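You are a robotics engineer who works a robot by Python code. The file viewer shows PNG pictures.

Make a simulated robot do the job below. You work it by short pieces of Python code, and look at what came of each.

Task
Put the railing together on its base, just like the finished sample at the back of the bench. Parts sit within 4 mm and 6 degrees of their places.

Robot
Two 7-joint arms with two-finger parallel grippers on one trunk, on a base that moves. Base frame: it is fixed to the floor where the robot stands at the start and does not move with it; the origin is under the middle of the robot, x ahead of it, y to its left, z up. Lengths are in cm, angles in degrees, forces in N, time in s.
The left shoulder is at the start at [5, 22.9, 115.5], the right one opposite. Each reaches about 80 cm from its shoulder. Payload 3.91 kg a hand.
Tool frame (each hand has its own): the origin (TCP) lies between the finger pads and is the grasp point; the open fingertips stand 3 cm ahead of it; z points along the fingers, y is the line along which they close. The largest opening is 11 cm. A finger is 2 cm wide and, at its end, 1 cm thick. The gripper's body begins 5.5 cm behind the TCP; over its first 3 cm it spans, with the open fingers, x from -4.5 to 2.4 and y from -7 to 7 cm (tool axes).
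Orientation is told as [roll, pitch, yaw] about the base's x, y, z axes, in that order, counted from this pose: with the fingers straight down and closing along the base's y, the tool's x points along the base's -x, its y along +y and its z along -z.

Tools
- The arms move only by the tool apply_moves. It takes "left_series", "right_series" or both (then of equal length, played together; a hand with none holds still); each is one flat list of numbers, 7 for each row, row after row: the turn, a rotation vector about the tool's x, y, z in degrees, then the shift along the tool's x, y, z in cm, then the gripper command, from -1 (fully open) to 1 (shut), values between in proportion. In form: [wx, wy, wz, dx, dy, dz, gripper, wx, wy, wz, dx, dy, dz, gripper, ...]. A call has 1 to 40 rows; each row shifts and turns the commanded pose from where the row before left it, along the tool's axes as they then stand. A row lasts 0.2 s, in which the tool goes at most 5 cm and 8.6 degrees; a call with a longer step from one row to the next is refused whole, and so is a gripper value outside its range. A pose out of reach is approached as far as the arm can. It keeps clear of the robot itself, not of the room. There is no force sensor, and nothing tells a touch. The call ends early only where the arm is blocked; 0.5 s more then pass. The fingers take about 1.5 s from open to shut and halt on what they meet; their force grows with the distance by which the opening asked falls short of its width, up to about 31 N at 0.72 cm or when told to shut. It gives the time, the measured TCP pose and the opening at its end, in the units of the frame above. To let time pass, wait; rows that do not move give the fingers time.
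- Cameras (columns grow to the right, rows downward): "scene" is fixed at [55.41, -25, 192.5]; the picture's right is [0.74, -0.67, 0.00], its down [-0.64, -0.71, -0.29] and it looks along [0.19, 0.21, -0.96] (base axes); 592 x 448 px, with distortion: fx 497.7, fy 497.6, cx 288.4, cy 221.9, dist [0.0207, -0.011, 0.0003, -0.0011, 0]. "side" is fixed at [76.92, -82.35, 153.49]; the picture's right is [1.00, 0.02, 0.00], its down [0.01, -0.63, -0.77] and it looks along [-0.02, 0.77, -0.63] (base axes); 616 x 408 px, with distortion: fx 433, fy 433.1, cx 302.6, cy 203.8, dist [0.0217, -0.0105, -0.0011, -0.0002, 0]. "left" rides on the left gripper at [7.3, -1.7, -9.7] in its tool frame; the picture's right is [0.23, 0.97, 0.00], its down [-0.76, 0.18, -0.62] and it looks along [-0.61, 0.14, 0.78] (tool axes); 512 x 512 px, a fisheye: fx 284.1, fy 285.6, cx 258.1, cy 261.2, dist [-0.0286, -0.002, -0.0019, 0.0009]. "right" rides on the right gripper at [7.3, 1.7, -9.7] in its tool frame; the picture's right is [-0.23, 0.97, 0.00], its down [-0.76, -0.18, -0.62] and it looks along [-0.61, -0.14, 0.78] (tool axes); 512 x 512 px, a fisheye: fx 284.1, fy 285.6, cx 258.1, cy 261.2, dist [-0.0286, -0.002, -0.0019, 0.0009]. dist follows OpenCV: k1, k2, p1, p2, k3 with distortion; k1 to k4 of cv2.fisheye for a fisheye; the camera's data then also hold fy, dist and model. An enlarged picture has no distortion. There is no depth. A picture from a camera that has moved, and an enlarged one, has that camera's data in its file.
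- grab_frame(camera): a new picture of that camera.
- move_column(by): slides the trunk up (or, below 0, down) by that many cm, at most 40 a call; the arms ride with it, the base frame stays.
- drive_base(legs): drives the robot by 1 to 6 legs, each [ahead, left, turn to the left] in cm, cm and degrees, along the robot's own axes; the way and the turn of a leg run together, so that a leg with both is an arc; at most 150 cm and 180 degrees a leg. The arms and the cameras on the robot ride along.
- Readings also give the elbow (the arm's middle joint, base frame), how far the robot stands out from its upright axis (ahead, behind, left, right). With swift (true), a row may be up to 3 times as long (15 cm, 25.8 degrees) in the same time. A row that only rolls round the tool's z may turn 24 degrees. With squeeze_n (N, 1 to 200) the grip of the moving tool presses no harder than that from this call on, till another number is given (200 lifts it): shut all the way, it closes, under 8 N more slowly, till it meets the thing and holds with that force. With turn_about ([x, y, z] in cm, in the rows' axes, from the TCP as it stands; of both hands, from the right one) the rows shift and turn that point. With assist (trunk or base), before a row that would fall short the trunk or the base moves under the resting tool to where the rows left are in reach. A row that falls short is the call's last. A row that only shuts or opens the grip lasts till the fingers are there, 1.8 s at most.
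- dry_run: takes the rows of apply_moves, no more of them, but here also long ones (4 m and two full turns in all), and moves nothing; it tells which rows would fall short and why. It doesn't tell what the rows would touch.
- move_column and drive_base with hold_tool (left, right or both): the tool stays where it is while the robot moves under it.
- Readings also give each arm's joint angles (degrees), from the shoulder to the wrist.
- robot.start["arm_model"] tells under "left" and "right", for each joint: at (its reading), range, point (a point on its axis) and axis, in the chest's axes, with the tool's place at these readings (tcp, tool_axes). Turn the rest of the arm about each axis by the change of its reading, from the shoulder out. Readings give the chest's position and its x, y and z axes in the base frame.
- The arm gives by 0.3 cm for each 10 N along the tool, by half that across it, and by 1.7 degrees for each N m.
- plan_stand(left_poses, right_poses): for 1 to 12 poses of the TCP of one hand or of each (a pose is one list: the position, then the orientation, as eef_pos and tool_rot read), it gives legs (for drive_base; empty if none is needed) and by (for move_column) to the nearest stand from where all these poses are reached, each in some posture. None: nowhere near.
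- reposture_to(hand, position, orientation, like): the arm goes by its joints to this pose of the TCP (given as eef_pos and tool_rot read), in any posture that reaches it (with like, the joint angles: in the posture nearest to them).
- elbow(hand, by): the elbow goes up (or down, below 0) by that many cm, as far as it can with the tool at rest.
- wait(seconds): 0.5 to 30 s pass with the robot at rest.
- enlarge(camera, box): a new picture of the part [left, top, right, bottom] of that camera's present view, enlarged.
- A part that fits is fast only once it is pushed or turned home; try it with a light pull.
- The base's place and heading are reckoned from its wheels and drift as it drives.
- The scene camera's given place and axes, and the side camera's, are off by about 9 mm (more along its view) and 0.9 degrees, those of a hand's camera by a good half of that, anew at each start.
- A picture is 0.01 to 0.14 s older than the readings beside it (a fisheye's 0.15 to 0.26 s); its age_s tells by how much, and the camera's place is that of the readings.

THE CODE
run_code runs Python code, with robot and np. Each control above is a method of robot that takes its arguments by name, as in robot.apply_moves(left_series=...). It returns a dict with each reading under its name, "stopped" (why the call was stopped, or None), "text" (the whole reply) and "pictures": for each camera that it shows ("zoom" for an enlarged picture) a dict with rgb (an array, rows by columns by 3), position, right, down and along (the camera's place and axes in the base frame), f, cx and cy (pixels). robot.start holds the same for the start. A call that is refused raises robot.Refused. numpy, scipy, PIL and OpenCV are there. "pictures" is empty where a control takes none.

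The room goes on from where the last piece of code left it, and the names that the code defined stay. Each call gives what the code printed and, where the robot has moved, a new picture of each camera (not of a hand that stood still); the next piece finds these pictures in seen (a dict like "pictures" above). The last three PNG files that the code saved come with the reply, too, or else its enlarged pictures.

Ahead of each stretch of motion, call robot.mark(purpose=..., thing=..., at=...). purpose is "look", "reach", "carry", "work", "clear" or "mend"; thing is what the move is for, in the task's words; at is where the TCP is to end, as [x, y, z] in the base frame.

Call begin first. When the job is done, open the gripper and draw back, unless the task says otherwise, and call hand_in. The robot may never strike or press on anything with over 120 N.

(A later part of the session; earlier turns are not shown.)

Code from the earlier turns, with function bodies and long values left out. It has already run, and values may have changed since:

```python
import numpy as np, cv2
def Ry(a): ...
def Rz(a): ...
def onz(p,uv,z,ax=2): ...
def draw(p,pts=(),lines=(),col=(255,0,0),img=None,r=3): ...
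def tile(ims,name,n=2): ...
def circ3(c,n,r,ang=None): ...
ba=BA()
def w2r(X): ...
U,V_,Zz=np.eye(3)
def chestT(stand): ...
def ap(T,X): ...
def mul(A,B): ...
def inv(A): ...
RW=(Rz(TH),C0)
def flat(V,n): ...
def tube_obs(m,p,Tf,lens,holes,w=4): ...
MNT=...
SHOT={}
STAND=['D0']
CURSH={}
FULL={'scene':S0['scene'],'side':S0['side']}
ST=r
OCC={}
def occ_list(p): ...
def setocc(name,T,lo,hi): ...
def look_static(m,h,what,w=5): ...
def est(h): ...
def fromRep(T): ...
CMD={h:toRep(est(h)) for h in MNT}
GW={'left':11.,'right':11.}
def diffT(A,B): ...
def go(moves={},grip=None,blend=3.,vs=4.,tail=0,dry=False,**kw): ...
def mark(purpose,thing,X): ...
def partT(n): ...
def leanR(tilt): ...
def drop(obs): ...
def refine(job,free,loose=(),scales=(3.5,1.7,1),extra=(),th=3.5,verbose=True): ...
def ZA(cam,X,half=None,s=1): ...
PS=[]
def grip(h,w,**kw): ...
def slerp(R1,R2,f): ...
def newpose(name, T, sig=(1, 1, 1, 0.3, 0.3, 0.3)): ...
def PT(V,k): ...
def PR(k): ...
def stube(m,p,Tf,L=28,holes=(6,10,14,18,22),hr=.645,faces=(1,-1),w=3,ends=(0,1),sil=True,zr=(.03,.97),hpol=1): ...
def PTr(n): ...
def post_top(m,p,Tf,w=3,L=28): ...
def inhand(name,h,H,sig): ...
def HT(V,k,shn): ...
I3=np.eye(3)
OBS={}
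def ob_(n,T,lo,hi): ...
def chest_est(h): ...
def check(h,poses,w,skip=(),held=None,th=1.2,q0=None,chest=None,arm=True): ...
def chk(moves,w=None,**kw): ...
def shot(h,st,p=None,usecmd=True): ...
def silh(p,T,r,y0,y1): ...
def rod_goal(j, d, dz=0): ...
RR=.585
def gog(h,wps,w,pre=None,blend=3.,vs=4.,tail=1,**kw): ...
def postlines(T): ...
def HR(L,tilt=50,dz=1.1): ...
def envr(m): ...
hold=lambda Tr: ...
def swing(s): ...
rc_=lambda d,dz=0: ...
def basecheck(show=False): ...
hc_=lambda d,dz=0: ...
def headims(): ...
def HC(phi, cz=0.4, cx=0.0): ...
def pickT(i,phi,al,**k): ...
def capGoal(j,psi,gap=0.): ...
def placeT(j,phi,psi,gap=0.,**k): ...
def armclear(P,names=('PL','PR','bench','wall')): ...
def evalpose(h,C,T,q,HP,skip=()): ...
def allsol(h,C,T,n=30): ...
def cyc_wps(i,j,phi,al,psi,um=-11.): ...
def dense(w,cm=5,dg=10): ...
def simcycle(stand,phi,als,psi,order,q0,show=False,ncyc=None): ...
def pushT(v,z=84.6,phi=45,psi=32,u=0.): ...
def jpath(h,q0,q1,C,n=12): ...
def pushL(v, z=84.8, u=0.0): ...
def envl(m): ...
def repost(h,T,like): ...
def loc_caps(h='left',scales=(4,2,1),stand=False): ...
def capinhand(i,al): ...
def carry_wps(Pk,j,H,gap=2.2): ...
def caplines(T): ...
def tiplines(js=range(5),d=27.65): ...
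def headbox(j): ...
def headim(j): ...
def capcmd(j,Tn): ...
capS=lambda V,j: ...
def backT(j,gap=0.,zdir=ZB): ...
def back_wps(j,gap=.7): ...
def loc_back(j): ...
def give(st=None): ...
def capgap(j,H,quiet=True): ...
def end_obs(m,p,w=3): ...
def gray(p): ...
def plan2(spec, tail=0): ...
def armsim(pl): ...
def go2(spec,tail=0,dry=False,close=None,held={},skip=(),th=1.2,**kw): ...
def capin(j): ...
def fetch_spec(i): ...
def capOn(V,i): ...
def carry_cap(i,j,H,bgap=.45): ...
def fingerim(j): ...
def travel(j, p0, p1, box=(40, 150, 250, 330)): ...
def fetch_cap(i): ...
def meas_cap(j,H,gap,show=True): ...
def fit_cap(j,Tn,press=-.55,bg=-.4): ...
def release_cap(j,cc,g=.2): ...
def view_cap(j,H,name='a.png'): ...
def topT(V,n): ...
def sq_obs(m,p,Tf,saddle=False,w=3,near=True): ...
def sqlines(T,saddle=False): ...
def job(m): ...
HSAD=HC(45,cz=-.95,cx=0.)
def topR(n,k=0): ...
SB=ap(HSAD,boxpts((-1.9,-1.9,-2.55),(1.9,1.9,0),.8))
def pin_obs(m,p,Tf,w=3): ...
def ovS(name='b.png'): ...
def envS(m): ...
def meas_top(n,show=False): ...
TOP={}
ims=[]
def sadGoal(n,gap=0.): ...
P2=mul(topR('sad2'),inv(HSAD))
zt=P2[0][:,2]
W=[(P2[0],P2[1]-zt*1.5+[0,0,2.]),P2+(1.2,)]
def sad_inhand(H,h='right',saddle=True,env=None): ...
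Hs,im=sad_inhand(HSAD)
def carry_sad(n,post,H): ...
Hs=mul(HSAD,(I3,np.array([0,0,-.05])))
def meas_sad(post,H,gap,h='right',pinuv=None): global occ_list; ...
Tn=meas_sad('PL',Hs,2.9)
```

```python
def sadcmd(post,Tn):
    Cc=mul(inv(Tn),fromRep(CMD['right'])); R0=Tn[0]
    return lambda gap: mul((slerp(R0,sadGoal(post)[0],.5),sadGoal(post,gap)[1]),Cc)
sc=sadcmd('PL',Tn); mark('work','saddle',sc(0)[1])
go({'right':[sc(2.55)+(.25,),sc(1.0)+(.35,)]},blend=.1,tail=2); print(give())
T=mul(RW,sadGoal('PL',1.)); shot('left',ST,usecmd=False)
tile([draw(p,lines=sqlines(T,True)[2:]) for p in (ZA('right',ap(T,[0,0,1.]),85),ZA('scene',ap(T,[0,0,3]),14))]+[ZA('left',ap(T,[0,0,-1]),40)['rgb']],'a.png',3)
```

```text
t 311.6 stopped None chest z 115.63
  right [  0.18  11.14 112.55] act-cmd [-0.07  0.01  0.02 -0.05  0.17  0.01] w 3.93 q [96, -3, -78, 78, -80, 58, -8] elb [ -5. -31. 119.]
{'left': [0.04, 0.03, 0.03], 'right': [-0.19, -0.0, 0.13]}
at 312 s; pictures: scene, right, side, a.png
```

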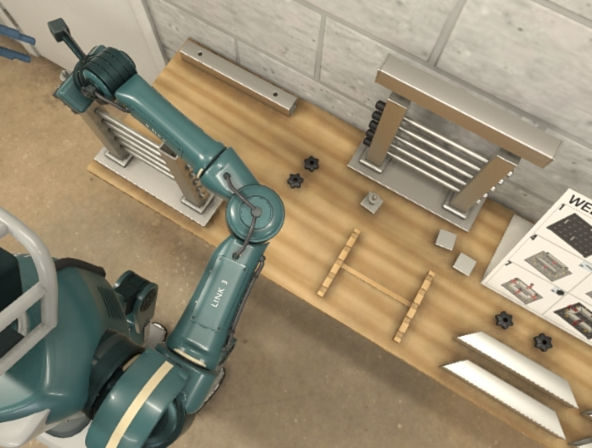

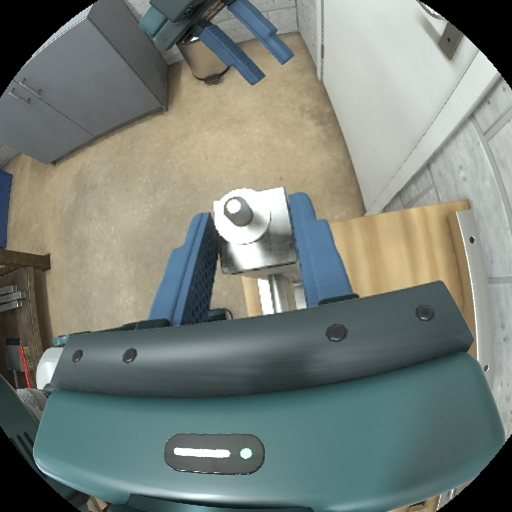

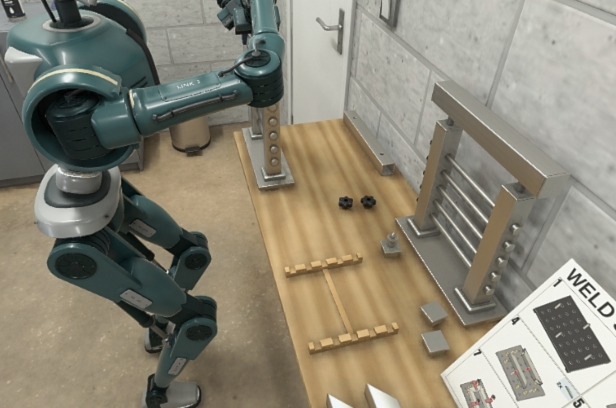

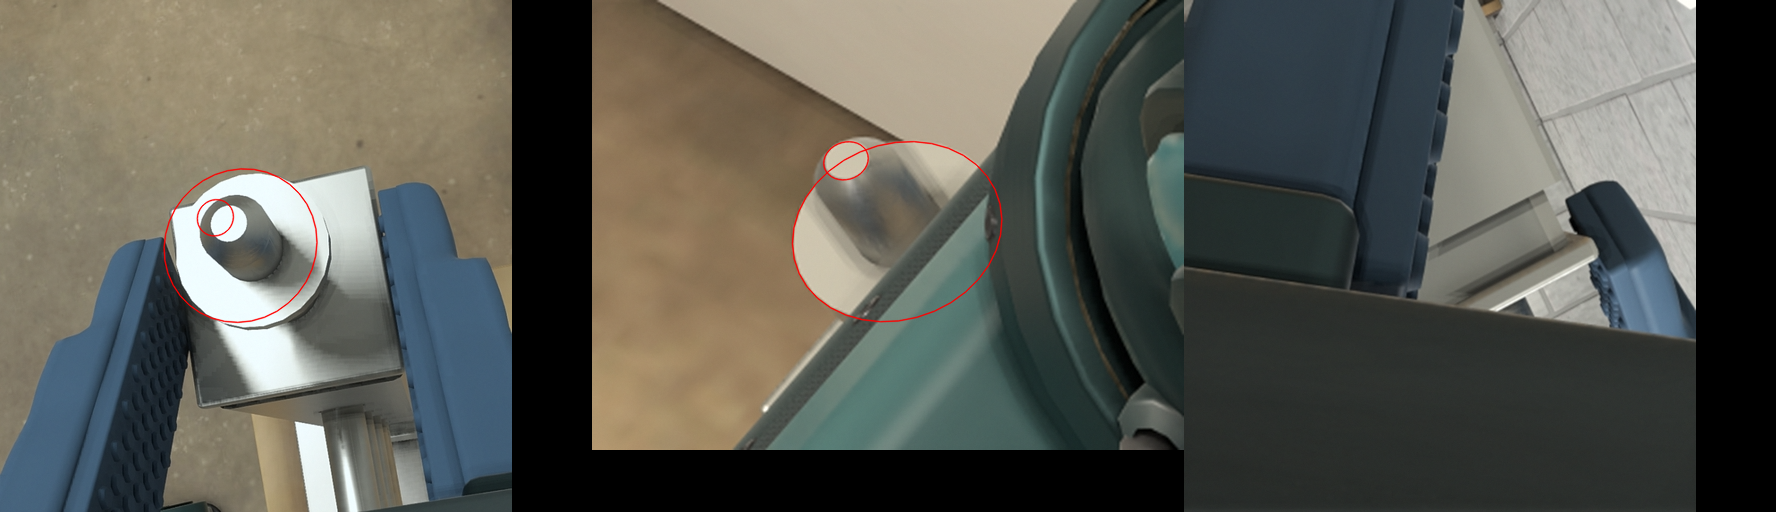

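```python
def sadview(post,gap,name='a.png',extra=()):
    T=mul(RW,sadGoal(post,gap)); shot('left',ST,usecmd=False)
    tile([draw(p,lines=sqlines(T,True)[2:]) for p in (ZA('right',ap(T,[0,0,1.]),85),ZA('scene',ap(T,[0,0,3]),14))]+[ZA('left',ap(mul(RW,sadGoal(post,1.)),[0,0,-1]),40)['rgb']]+list(extra),name,3)
grip('right',4.8); sadview('PL',0)
```

```text
t 312.2 stopped None chest z 115.63
  right [  0.19  11.14 112.54] act-cmd [-0.06  0.01  0.01 -0.05  0.17  0.  ] w 4.83 q [96, -3, -78, 78, -80, 58, -8] elb [ -5. -31. 119.]
at 312 s; pictures: scene, right, side, a.png
```

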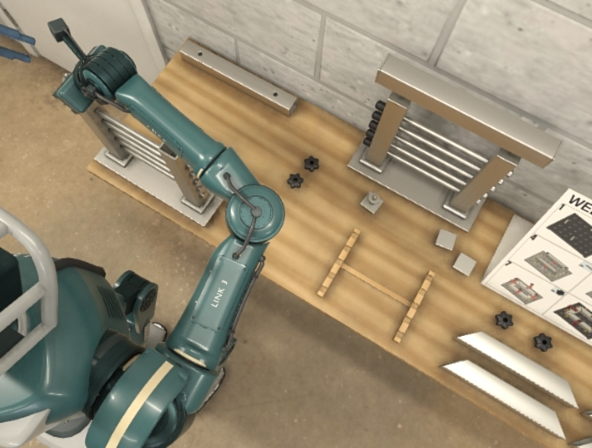

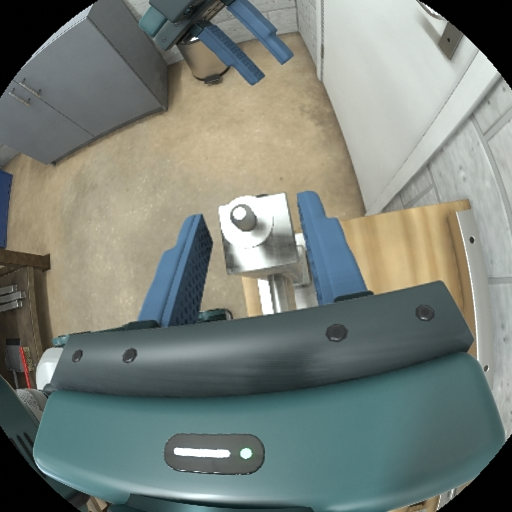

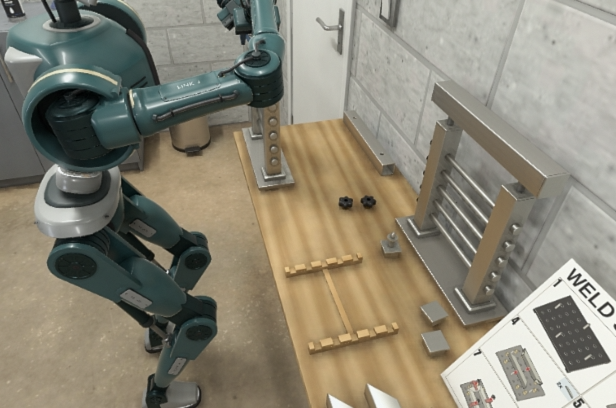

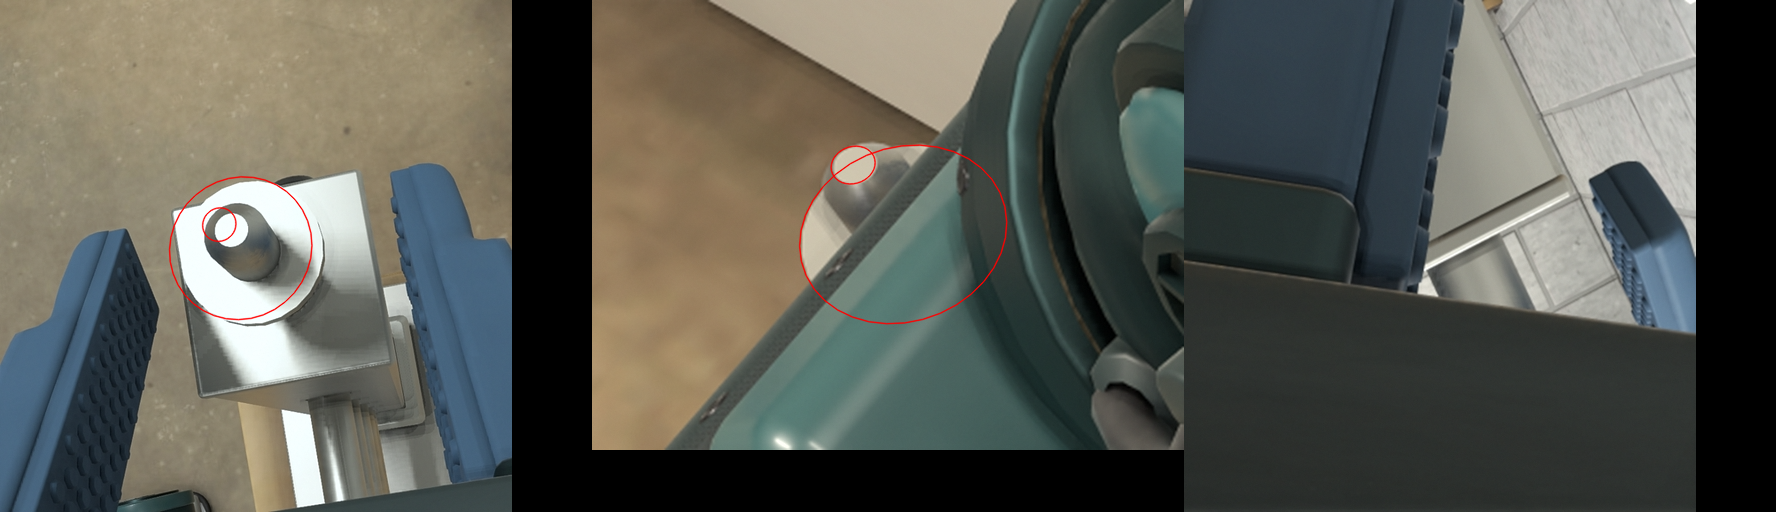

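```python
def sadin(post): ob_('sadin'+post,sadGoal(post),(-2,-2,-.3),(2,2,0)); ob_('pin'+post,sadGoal(post),(-1.2,-1.2,0),(1.2,1.2,4.2))
sadin('PL')
now=fromRep(CMD['right']); P1=mul(topR('sad1'),inv(HSAD)); zt=P1[0][:,2]
W=[(now[0],now[1]+[0,-5,3.5],2.5),(slerp(now[0],P1[0],.2),np.array([3.,-12,118])),(slerp(now[0],P1[0],.6),np.array([10.,-35,107])),(P1[0],P1[1]-zt*3+[0,0,4.5]),(P1[0],P1[1]-zt*1.+[0,0,1.5],2.),P1+(1.2,)]
mark('reach','saddle',P1[1])
r=go2({'right':dict(w=W,grip=[(4,5.4)])},tail=2,th=2.)
s=CURSH['right']
def job(m):
    PS[:]=[]; p=ZA('right',ap(topT(ba.v,'sad1'),[0,0,1.5]),85); pin_obs(m,p,lambda V:topT(V,'sad1')); sq_obs(m,p,lambda V:topT(V,'sad1'),True,near=False); PS.append(p)
m=refine(job,[s],scales=(4,2,1)); print(diffT(P1,est('right'))); tile([m.img(PS[0])],'a.png',1); drop(m.new)
```

```text
right N 27 close: {('PL', 'hand'): (1.05, 0), ('sadinPL', 'hand'): (0.78, 0), ('pinPL', 'hand'): (1.23, 0), ('sad1p', 'hand'): (1.5, 26), ('sad1', 'hand'): (0.7, 26), ('bench', 'hand'): (1.58, 26)} | ik err 0.0 margin 16 q [67, 54, -90, 90, -148, 46, 69] elbow [-17. -59. 108.]
arm-arm min 15.5 at row 0 of 27
t 317.7 stopped None chest z 115.74
  right [ 19.28 -43.96  84.35] act-cmd [-0.03  0.01 -0.05  0.06  0.16  0.01] w 5.42 q [65, 54, -88, 90, -148, 46, 68] elb [-18. -59. 107.]
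cost 24.2 n 56 it 0
[-0.176 -0.069  0.021  0.175  0.131  0.018]
at 318 s; pictures: scene, right, side, a.png
```

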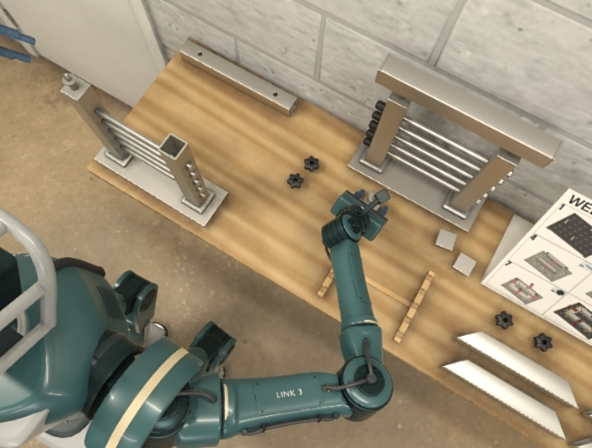

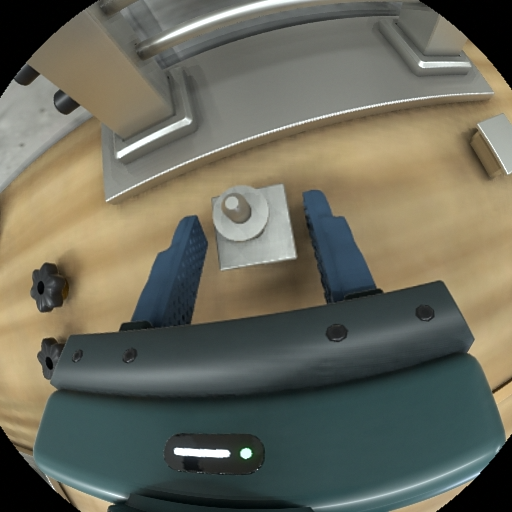

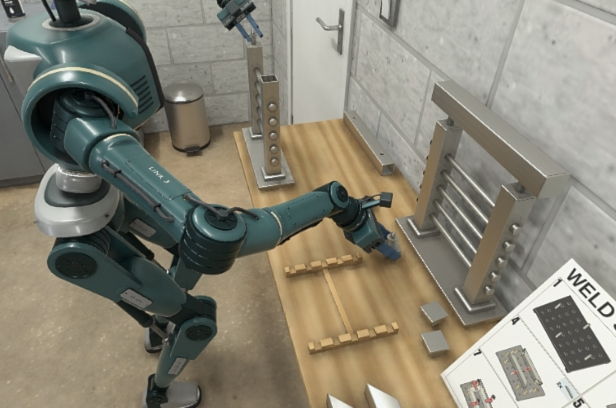

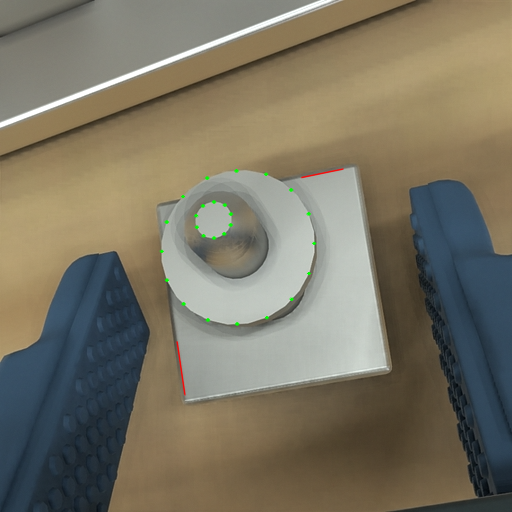

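```python
Hs=mul(inv(est('right')),topR('sad1')); Hs=(HSAD[0],Hs[1]*[1,0,1]); print(diffT(HSAD,Hs))
TOP['PR'],im=meas_top('PR')
grip('right',0); assert 3.7<ST['right_gripper_width']<4.1
def carry_sad(n,post,H,off):
    now=fromRep(CMD['right']); G=mul(sadGoal(post,2.9),inv(H)); G=(G[0],G[1]+off); OBS.pop(n); OBS.pop(n+'p')
    W=[(now[0],now[1]+[-1,0,6],2.5),(slerp(now[0],G[0],.55),np.array([9.,-31,108])),(G[0],G[1]+[1,-5,3.5]),(G[0],G[1]+[0,-.7,1.7],2.),G+(1.2,)]
    mark('carry','saddle',mul(sadGoal(post,0),inv(H))[1])
    return go2({'right':dict(w=W,blend=2.5)},tail=2,held={'right':SB},th=2.)
if carry_sad('sad1','PR',Hs,np.array([.2,-.08,0])): Tn=meas_sad('PR',Hs,2.9)
```

```text
[ 0.11  -0.     0.134  0.     0.     0.   ]
PR top - model [ 0.004 -0.001 -0.002 -0.095  0.066  0.198] 8
t 318.5 stopped None chest z 115.74
  right [ 19.28 -43.95  84.36] act-cmd [-0.03  0.02 -0.05  0.03  0.16 -0.  ] w 3.94 q [65, 54, -88, 90, -148, 46, 68] elb [-18. -59. 107.]
right N 23 close: {('bench', 'held'): (1.03, 0), ('PR', 'held'): (0.66, 20)} | ik err 0.0 margin 17 q [96, 35, -75, 106, -66, 64, -18] elbow [-10. -51. 119.]
arm-arm min 36.6 at row 20 of 23
t 323.2 stopped None chest z 115.73
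  right [  0.25 -10.95 114.48] act-cmd [-0.06  0.01  0.02 -0.    0.2  -0.03] w 3.94 q [96, 35, -74, 106, -66, 64, -18] elb [-10. -51. 119.]
cost 26.7 n 102 it 0
s214r [ 0.129  0.011  0.041 -0.002  0.029 -0.038] +- [0.043 0.059 0.057 0.02  0.019 0.03 ]
sqH_77 [-0.472  0.077  0.044 -0.044  0.013  0.026] +- [0.175 0.157 0.274 0.018 0.014 0.042]
saddle - goal [-0.003 -0.106  0.108 -0.065 -0.074  0.066] hand-cmd [-0.176  0.017  0.081  0.007  0.399  0.021]
at 323 s; pictures: scene, right, side, a.png
```

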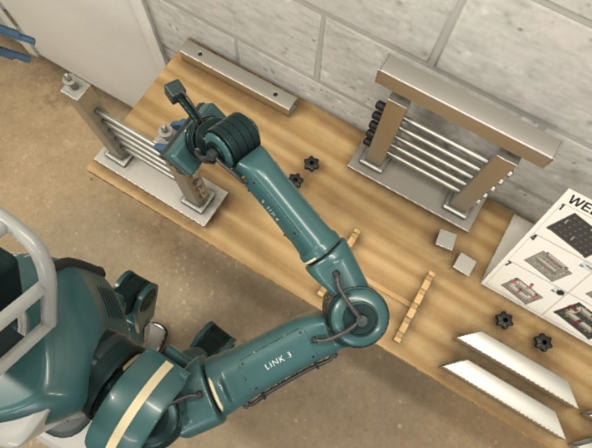

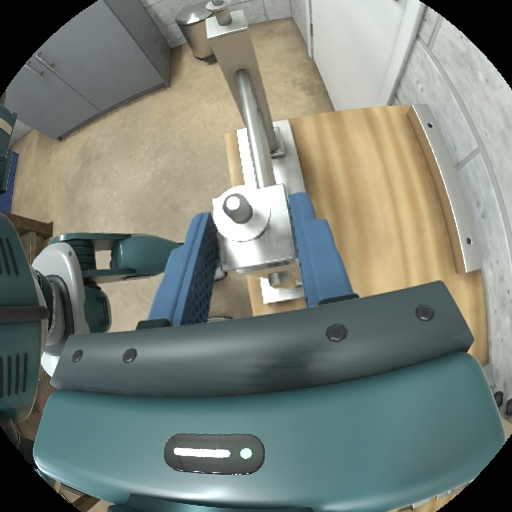

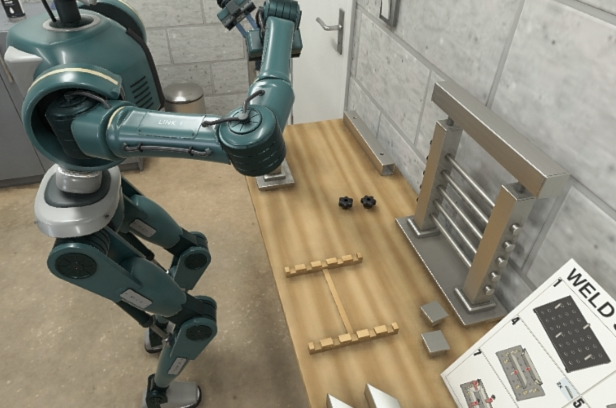

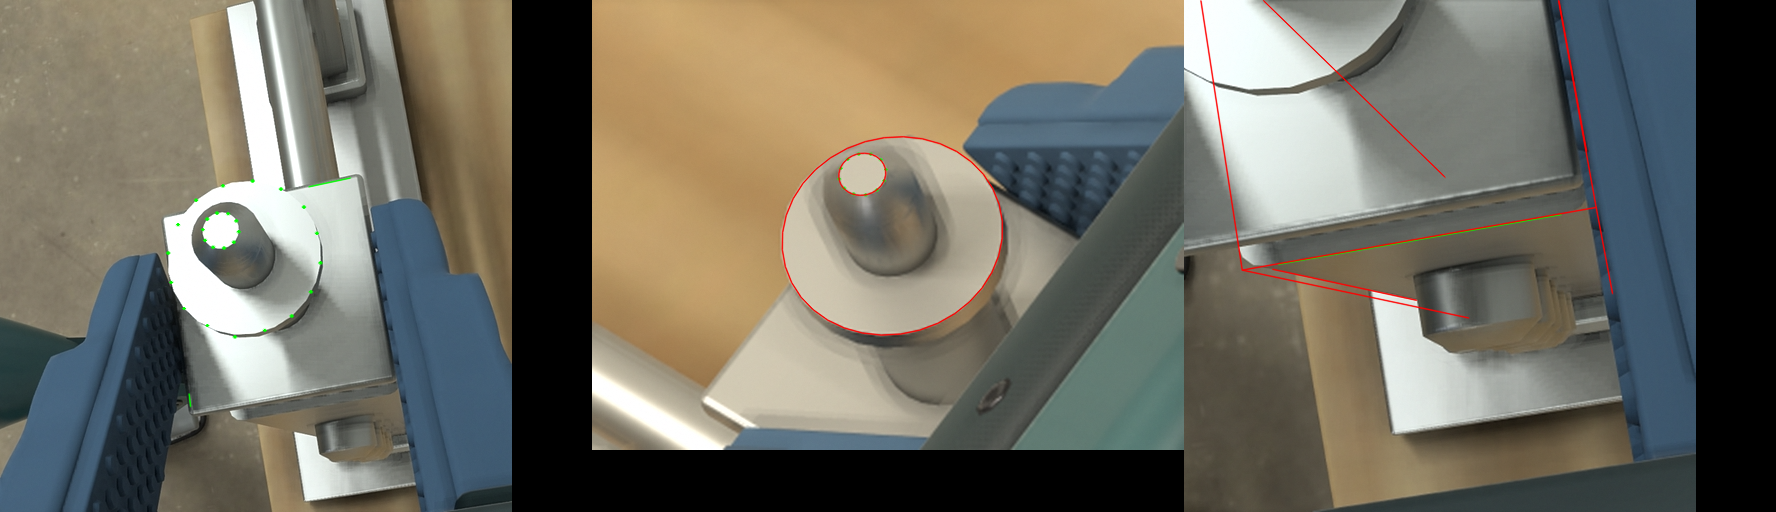

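```python
sc=sadcmd('PR',Tn); mark('work','saddle',sc(0)[1])
go({'right':[sc(2.55)+(.3,),sc(.9)+(.4,)]},blend=.1,tail=1); g=give(); print(g)
assert g['right'][2]<.35
grip('right',5.0); sadview('PR',0); sadin('PR')
```

```text
t 325.1 stopped None chest z 115.73
  right [  0.27 -10.85 112.34] act-cmd [-0.05  0.01 -0.01 -0.03  0.18 -0.04] w 3.94 q [94, 36, -75, 108, -68, 62, -18] elb [-10. -51. 118.]
{'left': [0.04, 0.01, 0.03], 'right': [-0.11, -0.04, -0.05]}
t 325.7 stopped None chest z 115.73
  right [  0.27 -10.85 112.34] act-cmd [-0.05  0.01 -0.01 -0.03  0.15 -0.06] w 5.04 q [94, 36, -75, 108, -68, 62, -18] elb [-10. -51. 118.]
at 326 s; pictures: scene, right, side, a.png
```

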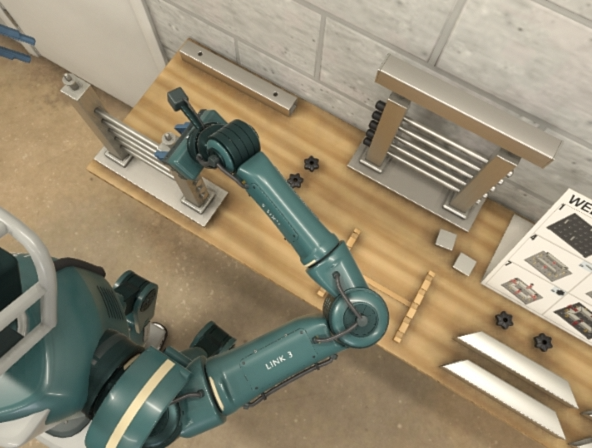

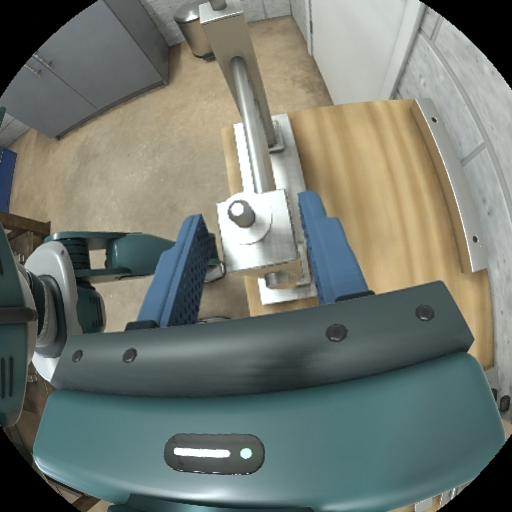

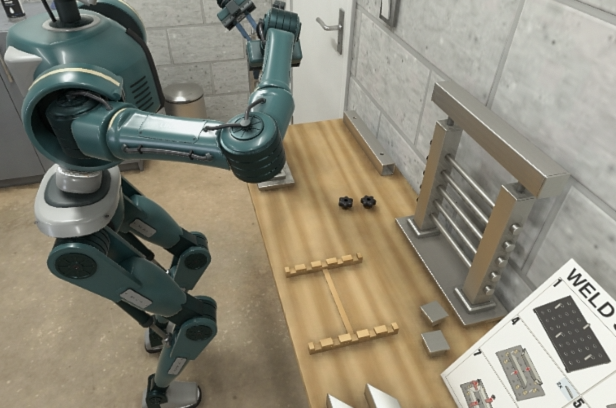

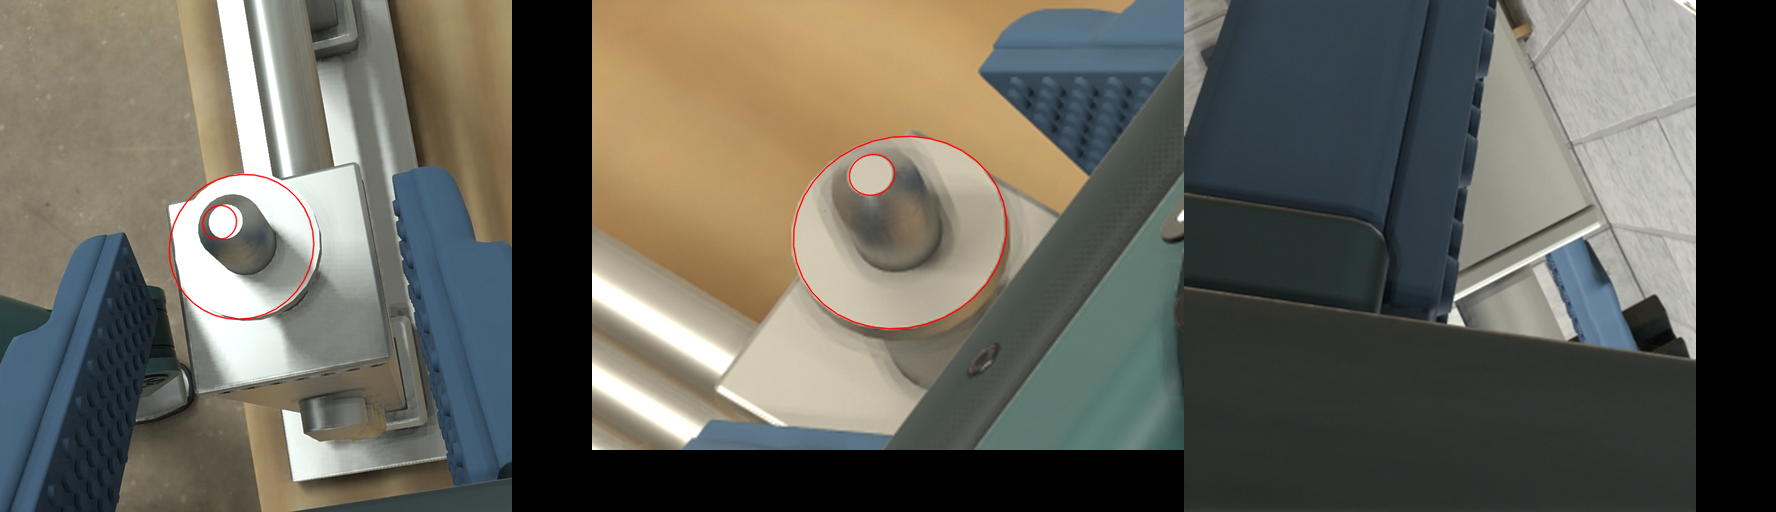

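```python
def raillines(T,rl=(16,16)):
    # T: frame at the bottom face's centre, holes on top
    L=[ap(T,[[x,-rl[0],z],[x,rl[1],z]]) for x in (-2,2) for z in (0,4)]
    L+=[ap(T,[[-2,y,0],[2,y,0],[2,y,4],[-2,y,4],[-2,y,0]]) for y in (-rl[0],rl[1])]
    return L+[ap(T,circ3([0,y,4],Zz,.556)) for y in (-11,11)]
T=flat(ba.v,'rail'); wl=[ap(RW,[[36.65,-30,80],[36.65,18.5,80]])]
ims=[]
for y in (13,-13):
    for cam,hf in (('scene',22),('side',20),('right',36)):
        p=ZA(cam,ap(T,[1,y,2]),hf); ims.append(draw(p,lines=wl,col=(0,255,0),img=draw(p,lines=raillines(T))))
tile(ims,'a.png',3)
```

```text
at 326 s; pictures: a.png
```

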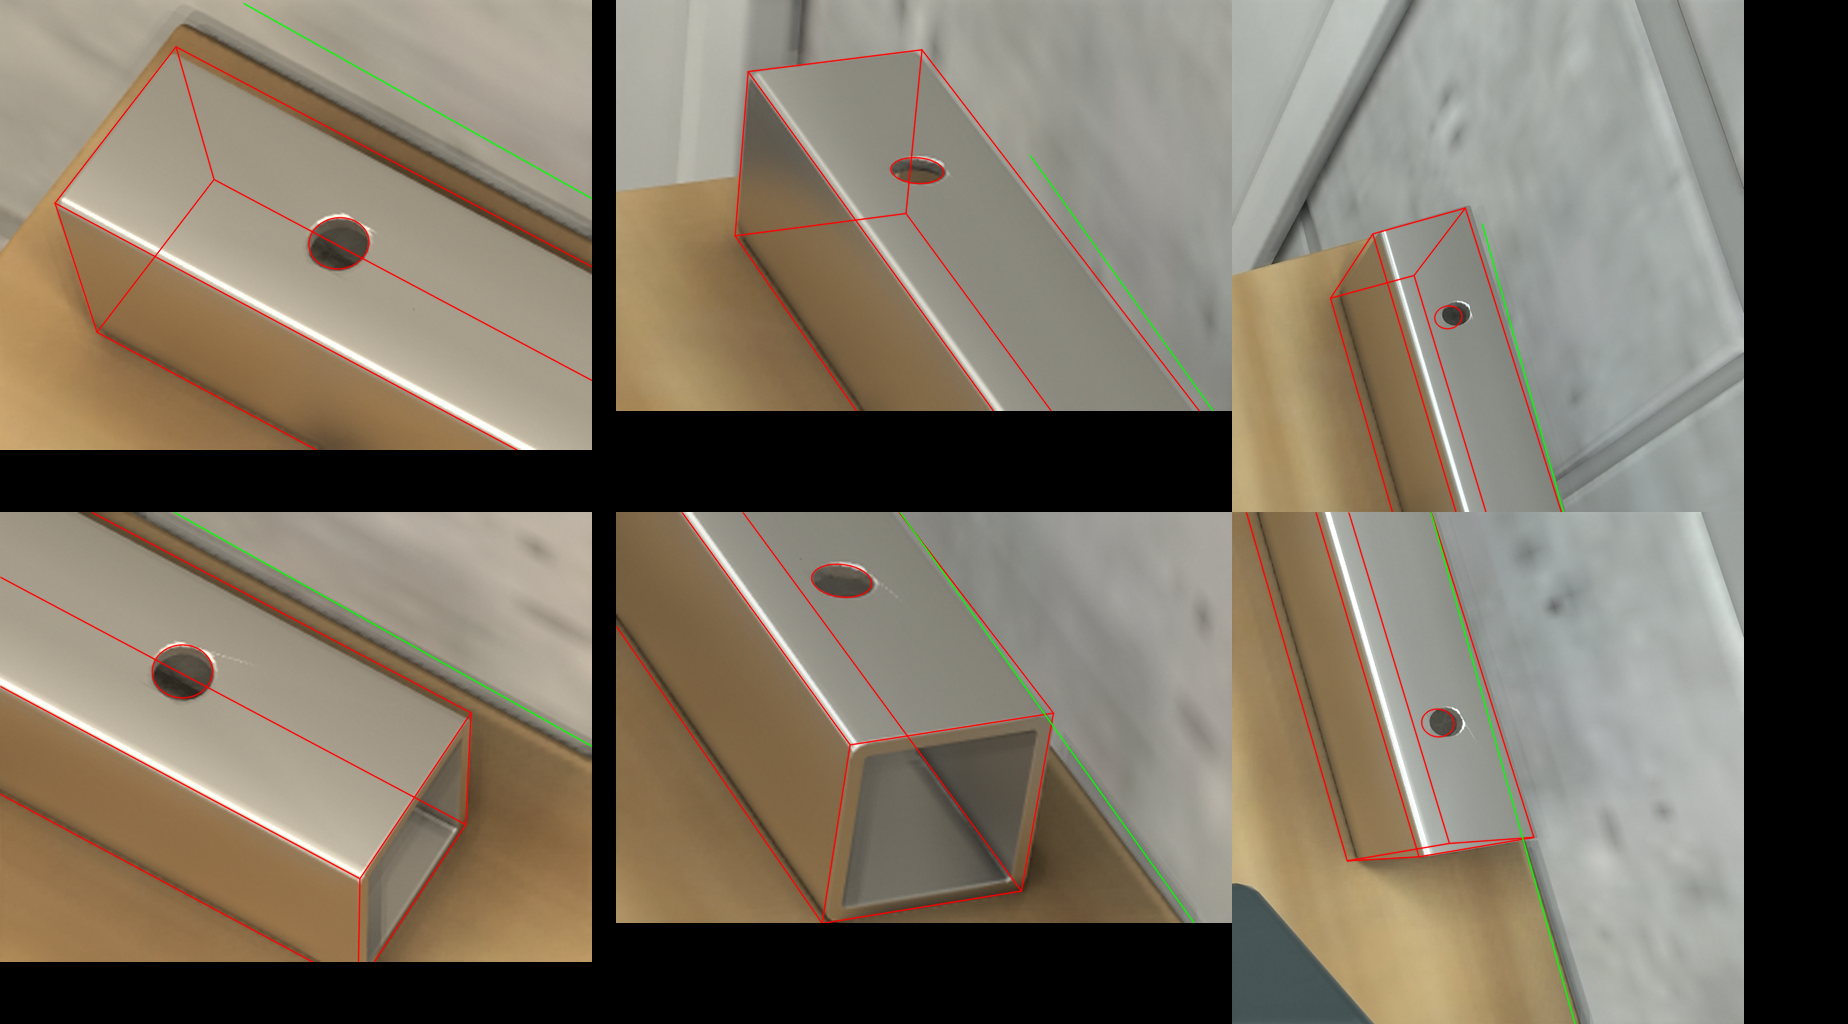

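```python
ba.v['rlen']=np.array([16.0,16.0])
p=ZA('scene',ap(T,[1,13,2]),22); a1=w2r(onz(p,(186,24),80)); a2=w2r(onz(p,(585,230),80)); p=ZA('scene',ap(T,[1,-13,2]),22); a3=w2r(onz(p,(590,762-512),80)); print(a1,a2,a3)
ob_('wall',(Rz(1.3),np.array([36.1,0,80.])),(0,-300,-80),(10,300,200)); ob_('switch',(Rz(1.3),np.array([36.1,0,80.])),(-2,-1,33),(0,13,49))
TB0=mul(partT('rail'),(I3,np.array([0,0,2.])))
TRT=20.; YR=-2.6
GRT=(leanR(TRT),np.array([0,YR,1.75]))          # right tool in the tube frame
def railpick(beta=5,s=1.05):
    T_=mul(TB0,GRT); Rb=TB0[0]@Ry(-beta)@TB0[0].T; return (Rb@T_[0],T_[1]-TB0[0][:,0]*s+[0,0,.3])
PK=railpick(); print(PK, ap(PK,[0,0,-19]))
preK=(PK[0],PK[1]-PK[0][:,2]*6+[-1,0,1])
for st_ in [(-29,-12,15,115.5),(-28,-12,22,115.5),(-27,-10,20,115.5),(-30,-12,28,115.5),(-27,-14,15,115.5)]:
    C=chestT(st_); q0=np.array(SHOT[CURSH['right']]['q'],float); start=mul(C,mul(inv(chest_est('right')),(leanR(45),np.array([3.,-26,113]))))
    print(st_,start[1].round(0),end=' '); q=check('right',dense([start,start,preK,PK]),7.2,q0=q0,chest=C,th=1.5)
```

```text
[35.655 19.152 80.   ] [35.992  9.953 80.   ] [ 36.341 -16.631  80.   ]
(array([[-0.055,  0.996,  0.073],
       [ 0.939,  0.027,  0.344],
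       [ 0.341,  0.087, -0.936]]), array([30.534, -2.016, 84.025])) [ 29.153  -8.554 101.811]
(-29, -12, 15, 115.5) [ 17. -14. 113.] right N 9 close: {('wall', 'fore'): (2.33, 8), ('wall', 'hand'): (0.48, 8), ('rail', 'hand'): (0.53, 7), ('bench', 'hand'): (0.48, 8)} | ik err 0.0 margin 39 q [76, 17, -91, 59, -91, 59, -37] elbow [ 12. -32. 108.]
(-28, -12, 22, 115.5) [ 18.  -9. 113.] right N 9 close: {('wall', 'fore'): (2.33, 8), ('wall', 'hand'): (0.48, 8), ('rail', 'hand'): (0.53, 7), ('bench', 'hand'): (0.48, 8)} | ik err 0.0 margin 39 q [75, 31, -91, 73, -95, 58, -29] elbow [ 15. -34. 108.]
(-27, -10, 20, 115.5) [ 19.  -8. 113.] right N 8 close: {('wall', 'fore'): (2.33, 7), ('wall', 'hand'): (0.48, 7), ('rail', 'hand'): (0.53, 6), ('bench', 'hand'): (0.48, 7)} | ik err 0.0 margin 39 q [75, 32, -92, 76, -95, 58, -28] elbow [ 15. -34. 108.]
(-30, -12, 28, 115.5) [ 15.  -4. 113.] right N 9 close: {('wall', 'fore'): (2.33, 8), ('wall', 'hand'): (0.48, 8), ('rail', 'hand'): (0.53, 7), ('bench', 'hand'): (0.48, 8)} | ik err 0.0 margin 39 q [74, 39, -90, 75, -94, 57, -29] elbow [ 15. -34. 109.]
(-27, -14, 15, 115.5) [ 19. -16. 113.] right N 9 close: {('wall', 'fore'): (2.33, 8), ('wall', 'hand'): (0.48, 8), ('rail', 'hand'): (0.53, 7), ('bench', 'hand'): (0.48, 8)} | ik err 0.0 margin 39 q [76, 16, -92, 63, -93, 59, -32] elbow [ 14. -34. 108.]
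at 326 s; pictures: none, as the robot has not moved
```

```python
PK=railpick(5,1.15); S2=(-31,-12,17,115.6); C2=chestT(S2); Cn=chest_est('right'); Cn=(Rz(np.degrees(np.arctan2(Cn[0][1,0],Cn[0][0,0]))),np.array([Cn[1][0],Cn[1][1],115.6]))
view=(PK[0],PK[1]-PK[0][:,2]*11+[-3,0,1.5]); pre=mul(Cn,mul(inv(C2),view)); print(pre[1],view[1])
now=fromRep(CMD['right'])
W=[(now[0],now[1]+[0,-5,3.],2.5),(slerp(now[0],pre[0],.5),np.array([7.,-24,110])),pre]
mark('reach','handrail',PK[1])
rel_=mul(inv(Cn),C2); print(rel_[1])
for s_ in (.33,.66,1): 
    Cs=(Rz(17*s_)@Cn[0],Cn[1]+(C2[1]-Cn[1])*s_); Tt=mul(Cs,mul(inv(Cn),pre)); check('right',[Tt]*3,7.3,chest=Cs,th=3.)
r=go2({'right':dict(w=W,grip=[(3,7.3)])},th=2.)
def leg_to(stand):
    Cn=chest_est('right'); hd=np.degrees(np.arctan2(Cn[0][1,0],Cn[0][0,0])); d=Rz(-hd)@(np.array([stand[0],stand[1],0])-Cn[1]*[1,1,0]); return [float(d[0]),float(d[1]),float(stand[2]-hd)]
print(leg_to(S2))
```

```text
[ 16.141 -22.799  95.822] [26.634 -5.804 95.822]
[ 9.811 -0.018  0.   ]
right N 3 close: {} | ik err 0.0 margin 47 q [88, 32, -90, 81, -87, 68, -28] elbow [ -2. -46. 115.]
right N 3 close: {} | ik err 0.0 margin 47 q [88, 32, -90, 81, -87, 68, -28] elbow [  5. -43. 115.]
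right N 3 close: {} | ik err 0.0 margin 47 q [88, 32, -90, 81, -87, 68, -28] elbow [ 11. -39. 115.]
right N 11 close: {('PR', 'hand'): (1.62, 0), ('sadinPR', 'hand'): (1.51, 0)} | ik err 0.0 margin 36 q [88, 32, -90, 81, -87, 68, -28] elbow [ -8. -50. 114.]
arm-arm min 37.0 at row 0 of 11
t 328.3 stopped None chest z 115.46
  right [ 16.1  -22.79  95.8 ] act-cmd [-0.04  0.01 -0.02  0.08  0.29  0.12] w 7.34 q [88, 32, -90, 80, -86, 68, -28] elb [ -9. -50. 114.]
[9.79842874317259, -0.050085240987235574, 16.935324677954824]
at 328 s; pictures: scene, right, side
```

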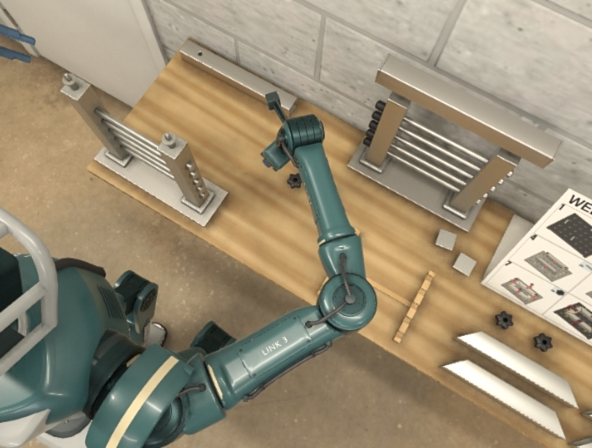

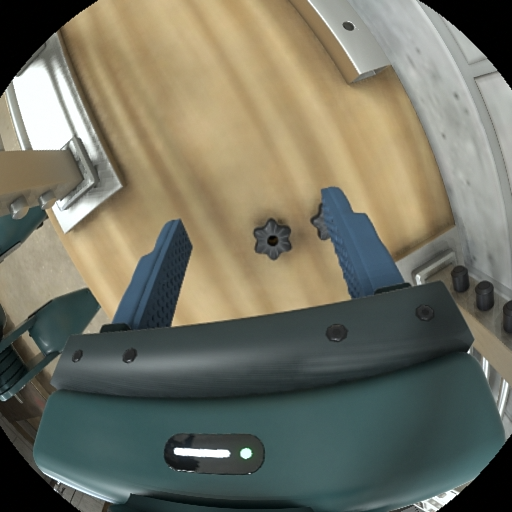

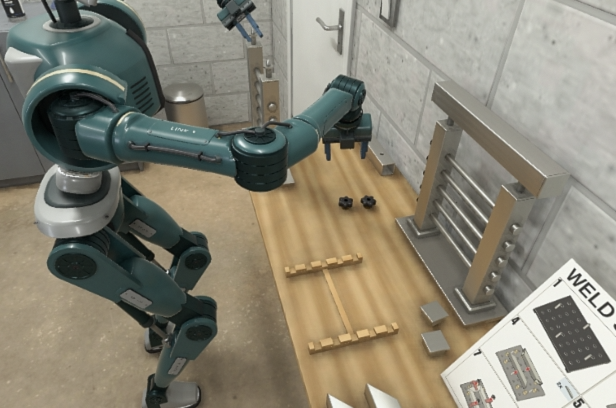

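```python
import inspect
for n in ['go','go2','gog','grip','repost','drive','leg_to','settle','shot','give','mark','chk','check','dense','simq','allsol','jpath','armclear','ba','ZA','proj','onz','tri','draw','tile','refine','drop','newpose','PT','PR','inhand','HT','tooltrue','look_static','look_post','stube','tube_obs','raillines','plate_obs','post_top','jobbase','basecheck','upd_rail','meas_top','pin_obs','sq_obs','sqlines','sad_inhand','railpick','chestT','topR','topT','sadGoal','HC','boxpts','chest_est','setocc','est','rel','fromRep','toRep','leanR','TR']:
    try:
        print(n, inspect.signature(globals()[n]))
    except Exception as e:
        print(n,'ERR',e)
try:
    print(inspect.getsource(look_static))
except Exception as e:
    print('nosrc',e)
print(S2, leg_to(S2))
print(railpick(5,1.15))
print(STAND)
```

```text
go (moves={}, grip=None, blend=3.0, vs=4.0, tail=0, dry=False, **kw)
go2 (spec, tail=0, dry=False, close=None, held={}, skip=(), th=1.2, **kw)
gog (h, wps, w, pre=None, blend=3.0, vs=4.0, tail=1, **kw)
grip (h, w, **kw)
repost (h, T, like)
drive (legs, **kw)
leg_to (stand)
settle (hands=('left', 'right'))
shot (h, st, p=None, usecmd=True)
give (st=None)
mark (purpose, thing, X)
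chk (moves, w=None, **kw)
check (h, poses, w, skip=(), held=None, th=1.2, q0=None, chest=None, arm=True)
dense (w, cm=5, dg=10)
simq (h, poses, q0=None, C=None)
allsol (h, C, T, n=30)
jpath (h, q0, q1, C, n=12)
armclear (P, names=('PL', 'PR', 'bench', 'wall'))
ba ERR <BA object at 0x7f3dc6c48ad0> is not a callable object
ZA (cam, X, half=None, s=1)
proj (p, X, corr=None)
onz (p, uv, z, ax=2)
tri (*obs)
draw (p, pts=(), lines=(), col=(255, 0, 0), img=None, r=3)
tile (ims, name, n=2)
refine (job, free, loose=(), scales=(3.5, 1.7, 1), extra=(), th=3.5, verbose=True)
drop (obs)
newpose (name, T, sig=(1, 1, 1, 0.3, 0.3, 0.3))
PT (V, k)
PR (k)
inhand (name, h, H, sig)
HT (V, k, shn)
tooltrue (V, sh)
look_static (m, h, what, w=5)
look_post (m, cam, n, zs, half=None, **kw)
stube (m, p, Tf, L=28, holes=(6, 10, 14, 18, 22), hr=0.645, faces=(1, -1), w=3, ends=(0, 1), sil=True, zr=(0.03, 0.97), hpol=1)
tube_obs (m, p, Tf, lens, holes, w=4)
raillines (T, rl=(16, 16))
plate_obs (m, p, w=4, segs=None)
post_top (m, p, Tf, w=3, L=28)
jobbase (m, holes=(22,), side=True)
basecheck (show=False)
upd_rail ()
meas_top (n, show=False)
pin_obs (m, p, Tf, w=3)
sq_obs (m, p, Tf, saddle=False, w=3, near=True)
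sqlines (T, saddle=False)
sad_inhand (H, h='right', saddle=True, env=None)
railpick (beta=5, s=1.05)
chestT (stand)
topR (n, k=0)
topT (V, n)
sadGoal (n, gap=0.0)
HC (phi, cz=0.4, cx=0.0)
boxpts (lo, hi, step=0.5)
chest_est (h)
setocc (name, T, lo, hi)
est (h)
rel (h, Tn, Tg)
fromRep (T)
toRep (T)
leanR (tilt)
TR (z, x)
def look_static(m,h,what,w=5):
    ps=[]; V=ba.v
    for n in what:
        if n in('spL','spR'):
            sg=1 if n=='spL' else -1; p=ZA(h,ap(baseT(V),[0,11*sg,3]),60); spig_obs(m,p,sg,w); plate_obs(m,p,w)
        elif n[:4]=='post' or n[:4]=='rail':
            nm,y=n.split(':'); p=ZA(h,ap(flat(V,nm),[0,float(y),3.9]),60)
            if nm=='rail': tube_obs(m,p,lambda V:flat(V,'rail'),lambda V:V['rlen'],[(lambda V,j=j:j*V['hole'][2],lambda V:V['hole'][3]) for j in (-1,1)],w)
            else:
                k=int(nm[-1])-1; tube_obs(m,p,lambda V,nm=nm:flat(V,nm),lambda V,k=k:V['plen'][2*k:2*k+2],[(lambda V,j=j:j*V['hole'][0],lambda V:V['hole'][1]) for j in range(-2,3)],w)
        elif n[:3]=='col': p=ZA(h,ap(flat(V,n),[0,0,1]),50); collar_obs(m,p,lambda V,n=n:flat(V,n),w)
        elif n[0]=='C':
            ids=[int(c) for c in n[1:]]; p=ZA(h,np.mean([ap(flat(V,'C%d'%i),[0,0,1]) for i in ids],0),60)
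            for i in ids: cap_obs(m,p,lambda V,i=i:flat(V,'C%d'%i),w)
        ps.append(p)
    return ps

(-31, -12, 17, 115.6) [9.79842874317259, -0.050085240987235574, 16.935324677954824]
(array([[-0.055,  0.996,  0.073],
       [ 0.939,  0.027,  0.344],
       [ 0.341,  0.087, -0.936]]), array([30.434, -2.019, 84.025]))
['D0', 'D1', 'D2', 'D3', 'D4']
at 328 s; pictures: none, as the robot has not moved
```

```python
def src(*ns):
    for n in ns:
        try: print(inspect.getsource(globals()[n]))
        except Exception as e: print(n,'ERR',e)
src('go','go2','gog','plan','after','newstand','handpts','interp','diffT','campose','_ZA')
```

```text
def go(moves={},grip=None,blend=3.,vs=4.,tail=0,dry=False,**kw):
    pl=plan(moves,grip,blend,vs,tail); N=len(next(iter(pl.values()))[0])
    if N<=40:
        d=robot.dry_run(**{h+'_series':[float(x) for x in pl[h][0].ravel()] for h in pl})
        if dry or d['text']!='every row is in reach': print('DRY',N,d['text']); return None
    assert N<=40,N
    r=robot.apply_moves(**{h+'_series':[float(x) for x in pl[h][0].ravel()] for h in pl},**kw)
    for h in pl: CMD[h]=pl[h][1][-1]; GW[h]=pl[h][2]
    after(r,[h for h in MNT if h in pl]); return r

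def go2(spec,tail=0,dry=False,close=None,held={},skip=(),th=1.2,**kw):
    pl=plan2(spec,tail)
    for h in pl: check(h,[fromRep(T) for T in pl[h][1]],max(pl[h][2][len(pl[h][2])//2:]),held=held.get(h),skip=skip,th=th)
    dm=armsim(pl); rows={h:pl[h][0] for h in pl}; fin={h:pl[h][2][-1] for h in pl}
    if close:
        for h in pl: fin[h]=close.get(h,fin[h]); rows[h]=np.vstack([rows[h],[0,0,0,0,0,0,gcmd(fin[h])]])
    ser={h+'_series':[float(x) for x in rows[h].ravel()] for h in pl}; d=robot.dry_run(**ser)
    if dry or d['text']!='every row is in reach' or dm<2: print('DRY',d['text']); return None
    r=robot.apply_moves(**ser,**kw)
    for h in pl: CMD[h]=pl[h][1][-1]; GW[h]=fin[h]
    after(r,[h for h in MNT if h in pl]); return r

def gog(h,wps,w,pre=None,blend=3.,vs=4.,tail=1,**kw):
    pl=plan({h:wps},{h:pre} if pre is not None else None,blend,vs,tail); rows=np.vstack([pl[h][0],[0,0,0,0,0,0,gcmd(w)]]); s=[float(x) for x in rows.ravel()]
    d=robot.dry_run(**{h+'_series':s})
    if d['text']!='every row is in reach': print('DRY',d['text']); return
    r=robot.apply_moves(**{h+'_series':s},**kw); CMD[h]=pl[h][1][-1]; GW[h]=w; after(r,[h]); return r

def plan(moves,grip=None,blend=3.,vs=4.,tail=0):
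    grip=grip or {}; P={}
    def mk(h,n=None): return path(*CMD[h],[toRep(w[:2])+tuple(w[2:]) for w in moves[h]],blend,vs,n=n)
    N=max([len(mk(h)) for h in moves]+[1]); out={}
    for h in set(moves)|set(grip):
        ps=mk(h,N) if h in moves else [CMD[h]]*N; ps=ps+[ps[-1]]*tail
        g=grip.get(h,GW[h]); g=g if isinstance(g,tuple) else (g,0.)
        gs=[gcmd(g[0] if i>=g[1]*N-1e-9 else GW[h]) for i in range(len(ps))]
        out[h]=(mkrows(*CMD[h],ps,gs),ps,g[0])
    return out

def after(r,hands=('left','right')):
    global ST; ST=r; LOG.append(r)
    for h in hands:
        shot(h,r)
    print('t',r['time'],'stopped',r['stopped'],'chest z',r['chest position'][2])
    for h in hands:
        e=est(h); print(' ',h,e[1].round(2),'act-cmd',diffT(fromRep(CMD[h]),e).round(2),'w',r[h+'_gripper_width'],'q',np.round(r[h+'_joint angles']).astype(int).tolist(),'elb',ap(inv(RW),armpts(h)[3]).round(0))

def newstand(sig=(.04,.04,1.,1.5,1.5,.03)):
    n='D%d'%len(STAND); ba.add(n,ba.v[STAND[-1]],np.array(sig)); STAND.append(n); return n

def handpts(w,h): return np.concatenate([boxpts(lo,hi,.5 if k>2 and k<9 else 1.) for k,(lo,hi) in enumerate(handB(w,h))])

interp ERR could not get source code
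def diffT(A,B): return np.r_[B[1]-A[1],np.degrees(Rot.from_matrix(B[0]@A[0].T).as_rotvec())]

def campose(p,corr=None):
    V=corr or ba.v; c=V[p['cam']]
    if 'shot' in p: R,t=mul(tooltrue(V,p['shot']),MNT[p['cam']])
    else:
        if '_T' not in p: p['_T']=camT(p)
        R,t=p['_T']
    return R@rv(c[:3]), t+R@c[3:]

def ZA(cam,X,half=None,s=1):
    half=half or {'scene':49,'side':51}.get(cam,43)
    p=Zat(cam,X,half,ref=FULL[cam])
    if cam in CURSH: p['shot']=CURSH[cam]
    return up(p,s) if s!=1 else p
at 328 s; pictures: none, as the robot has not moved
```

```python
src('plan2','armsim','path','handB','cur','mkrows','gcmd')
ims=[FULL['scene']['rgb'],FULL['side']['rgb'],FULL['right']['rgb'],FULL['left']['rgb']]
tile(ims,'a.png',2)
print({h:(est(h)[1].round(2),GW[h]) for h in MNT}, chest_est('right'))
```

```text
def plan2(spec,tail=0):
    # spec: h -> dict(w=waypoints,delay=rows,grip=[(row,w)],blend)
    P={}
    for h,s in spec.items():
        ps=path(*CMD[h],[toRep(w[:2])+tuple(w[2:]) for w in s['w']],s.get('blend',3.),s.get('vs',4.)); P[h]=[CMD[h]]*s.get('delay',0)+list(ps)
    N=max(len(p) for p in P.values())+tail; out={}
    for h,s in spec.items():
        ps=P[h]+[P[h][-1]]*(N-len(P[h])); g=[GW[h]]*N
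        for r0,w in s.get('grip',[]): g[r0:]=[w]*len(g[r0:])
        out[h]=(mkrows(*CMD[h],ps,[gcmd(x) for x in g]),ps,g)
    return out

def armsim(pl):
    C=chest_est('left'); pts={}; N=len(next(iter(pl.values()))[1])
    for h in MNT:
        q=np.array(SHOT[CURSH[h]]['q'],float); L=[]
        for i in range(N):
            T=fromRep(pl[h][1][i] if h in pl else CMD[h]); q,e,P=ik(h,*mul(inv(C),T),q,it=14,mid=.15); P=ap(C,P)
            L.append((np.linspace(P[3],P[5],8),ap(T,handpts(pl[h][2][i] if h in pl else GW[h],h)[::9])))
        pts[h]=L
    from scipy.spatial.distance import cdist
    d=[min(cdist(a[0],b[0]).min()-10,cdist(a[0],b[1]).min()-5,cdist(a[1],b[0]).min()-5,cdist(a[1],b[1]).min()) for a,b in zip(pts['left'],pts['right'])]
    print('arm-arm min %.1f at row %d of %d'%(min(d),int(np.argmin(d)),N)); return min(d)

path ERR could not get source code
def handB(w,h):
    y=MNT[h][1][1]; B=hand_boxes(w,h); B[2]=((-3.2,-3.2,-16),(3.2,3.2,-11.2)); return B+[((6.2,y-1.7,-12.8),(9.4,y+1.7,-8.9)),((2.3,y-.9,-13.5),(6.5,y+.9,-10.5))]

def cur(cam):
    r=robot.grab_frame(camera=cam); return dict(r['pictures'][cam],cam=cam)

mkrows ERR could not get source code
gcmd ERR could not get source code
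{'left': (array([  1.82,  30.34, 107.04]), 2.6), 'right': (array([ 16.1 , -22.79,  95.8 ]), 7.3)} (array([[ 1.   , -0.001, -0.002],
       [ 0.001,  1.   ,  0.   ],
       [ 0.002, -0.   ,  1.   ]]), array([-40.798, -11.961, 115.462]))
at 328 s; pictures: a.png
```

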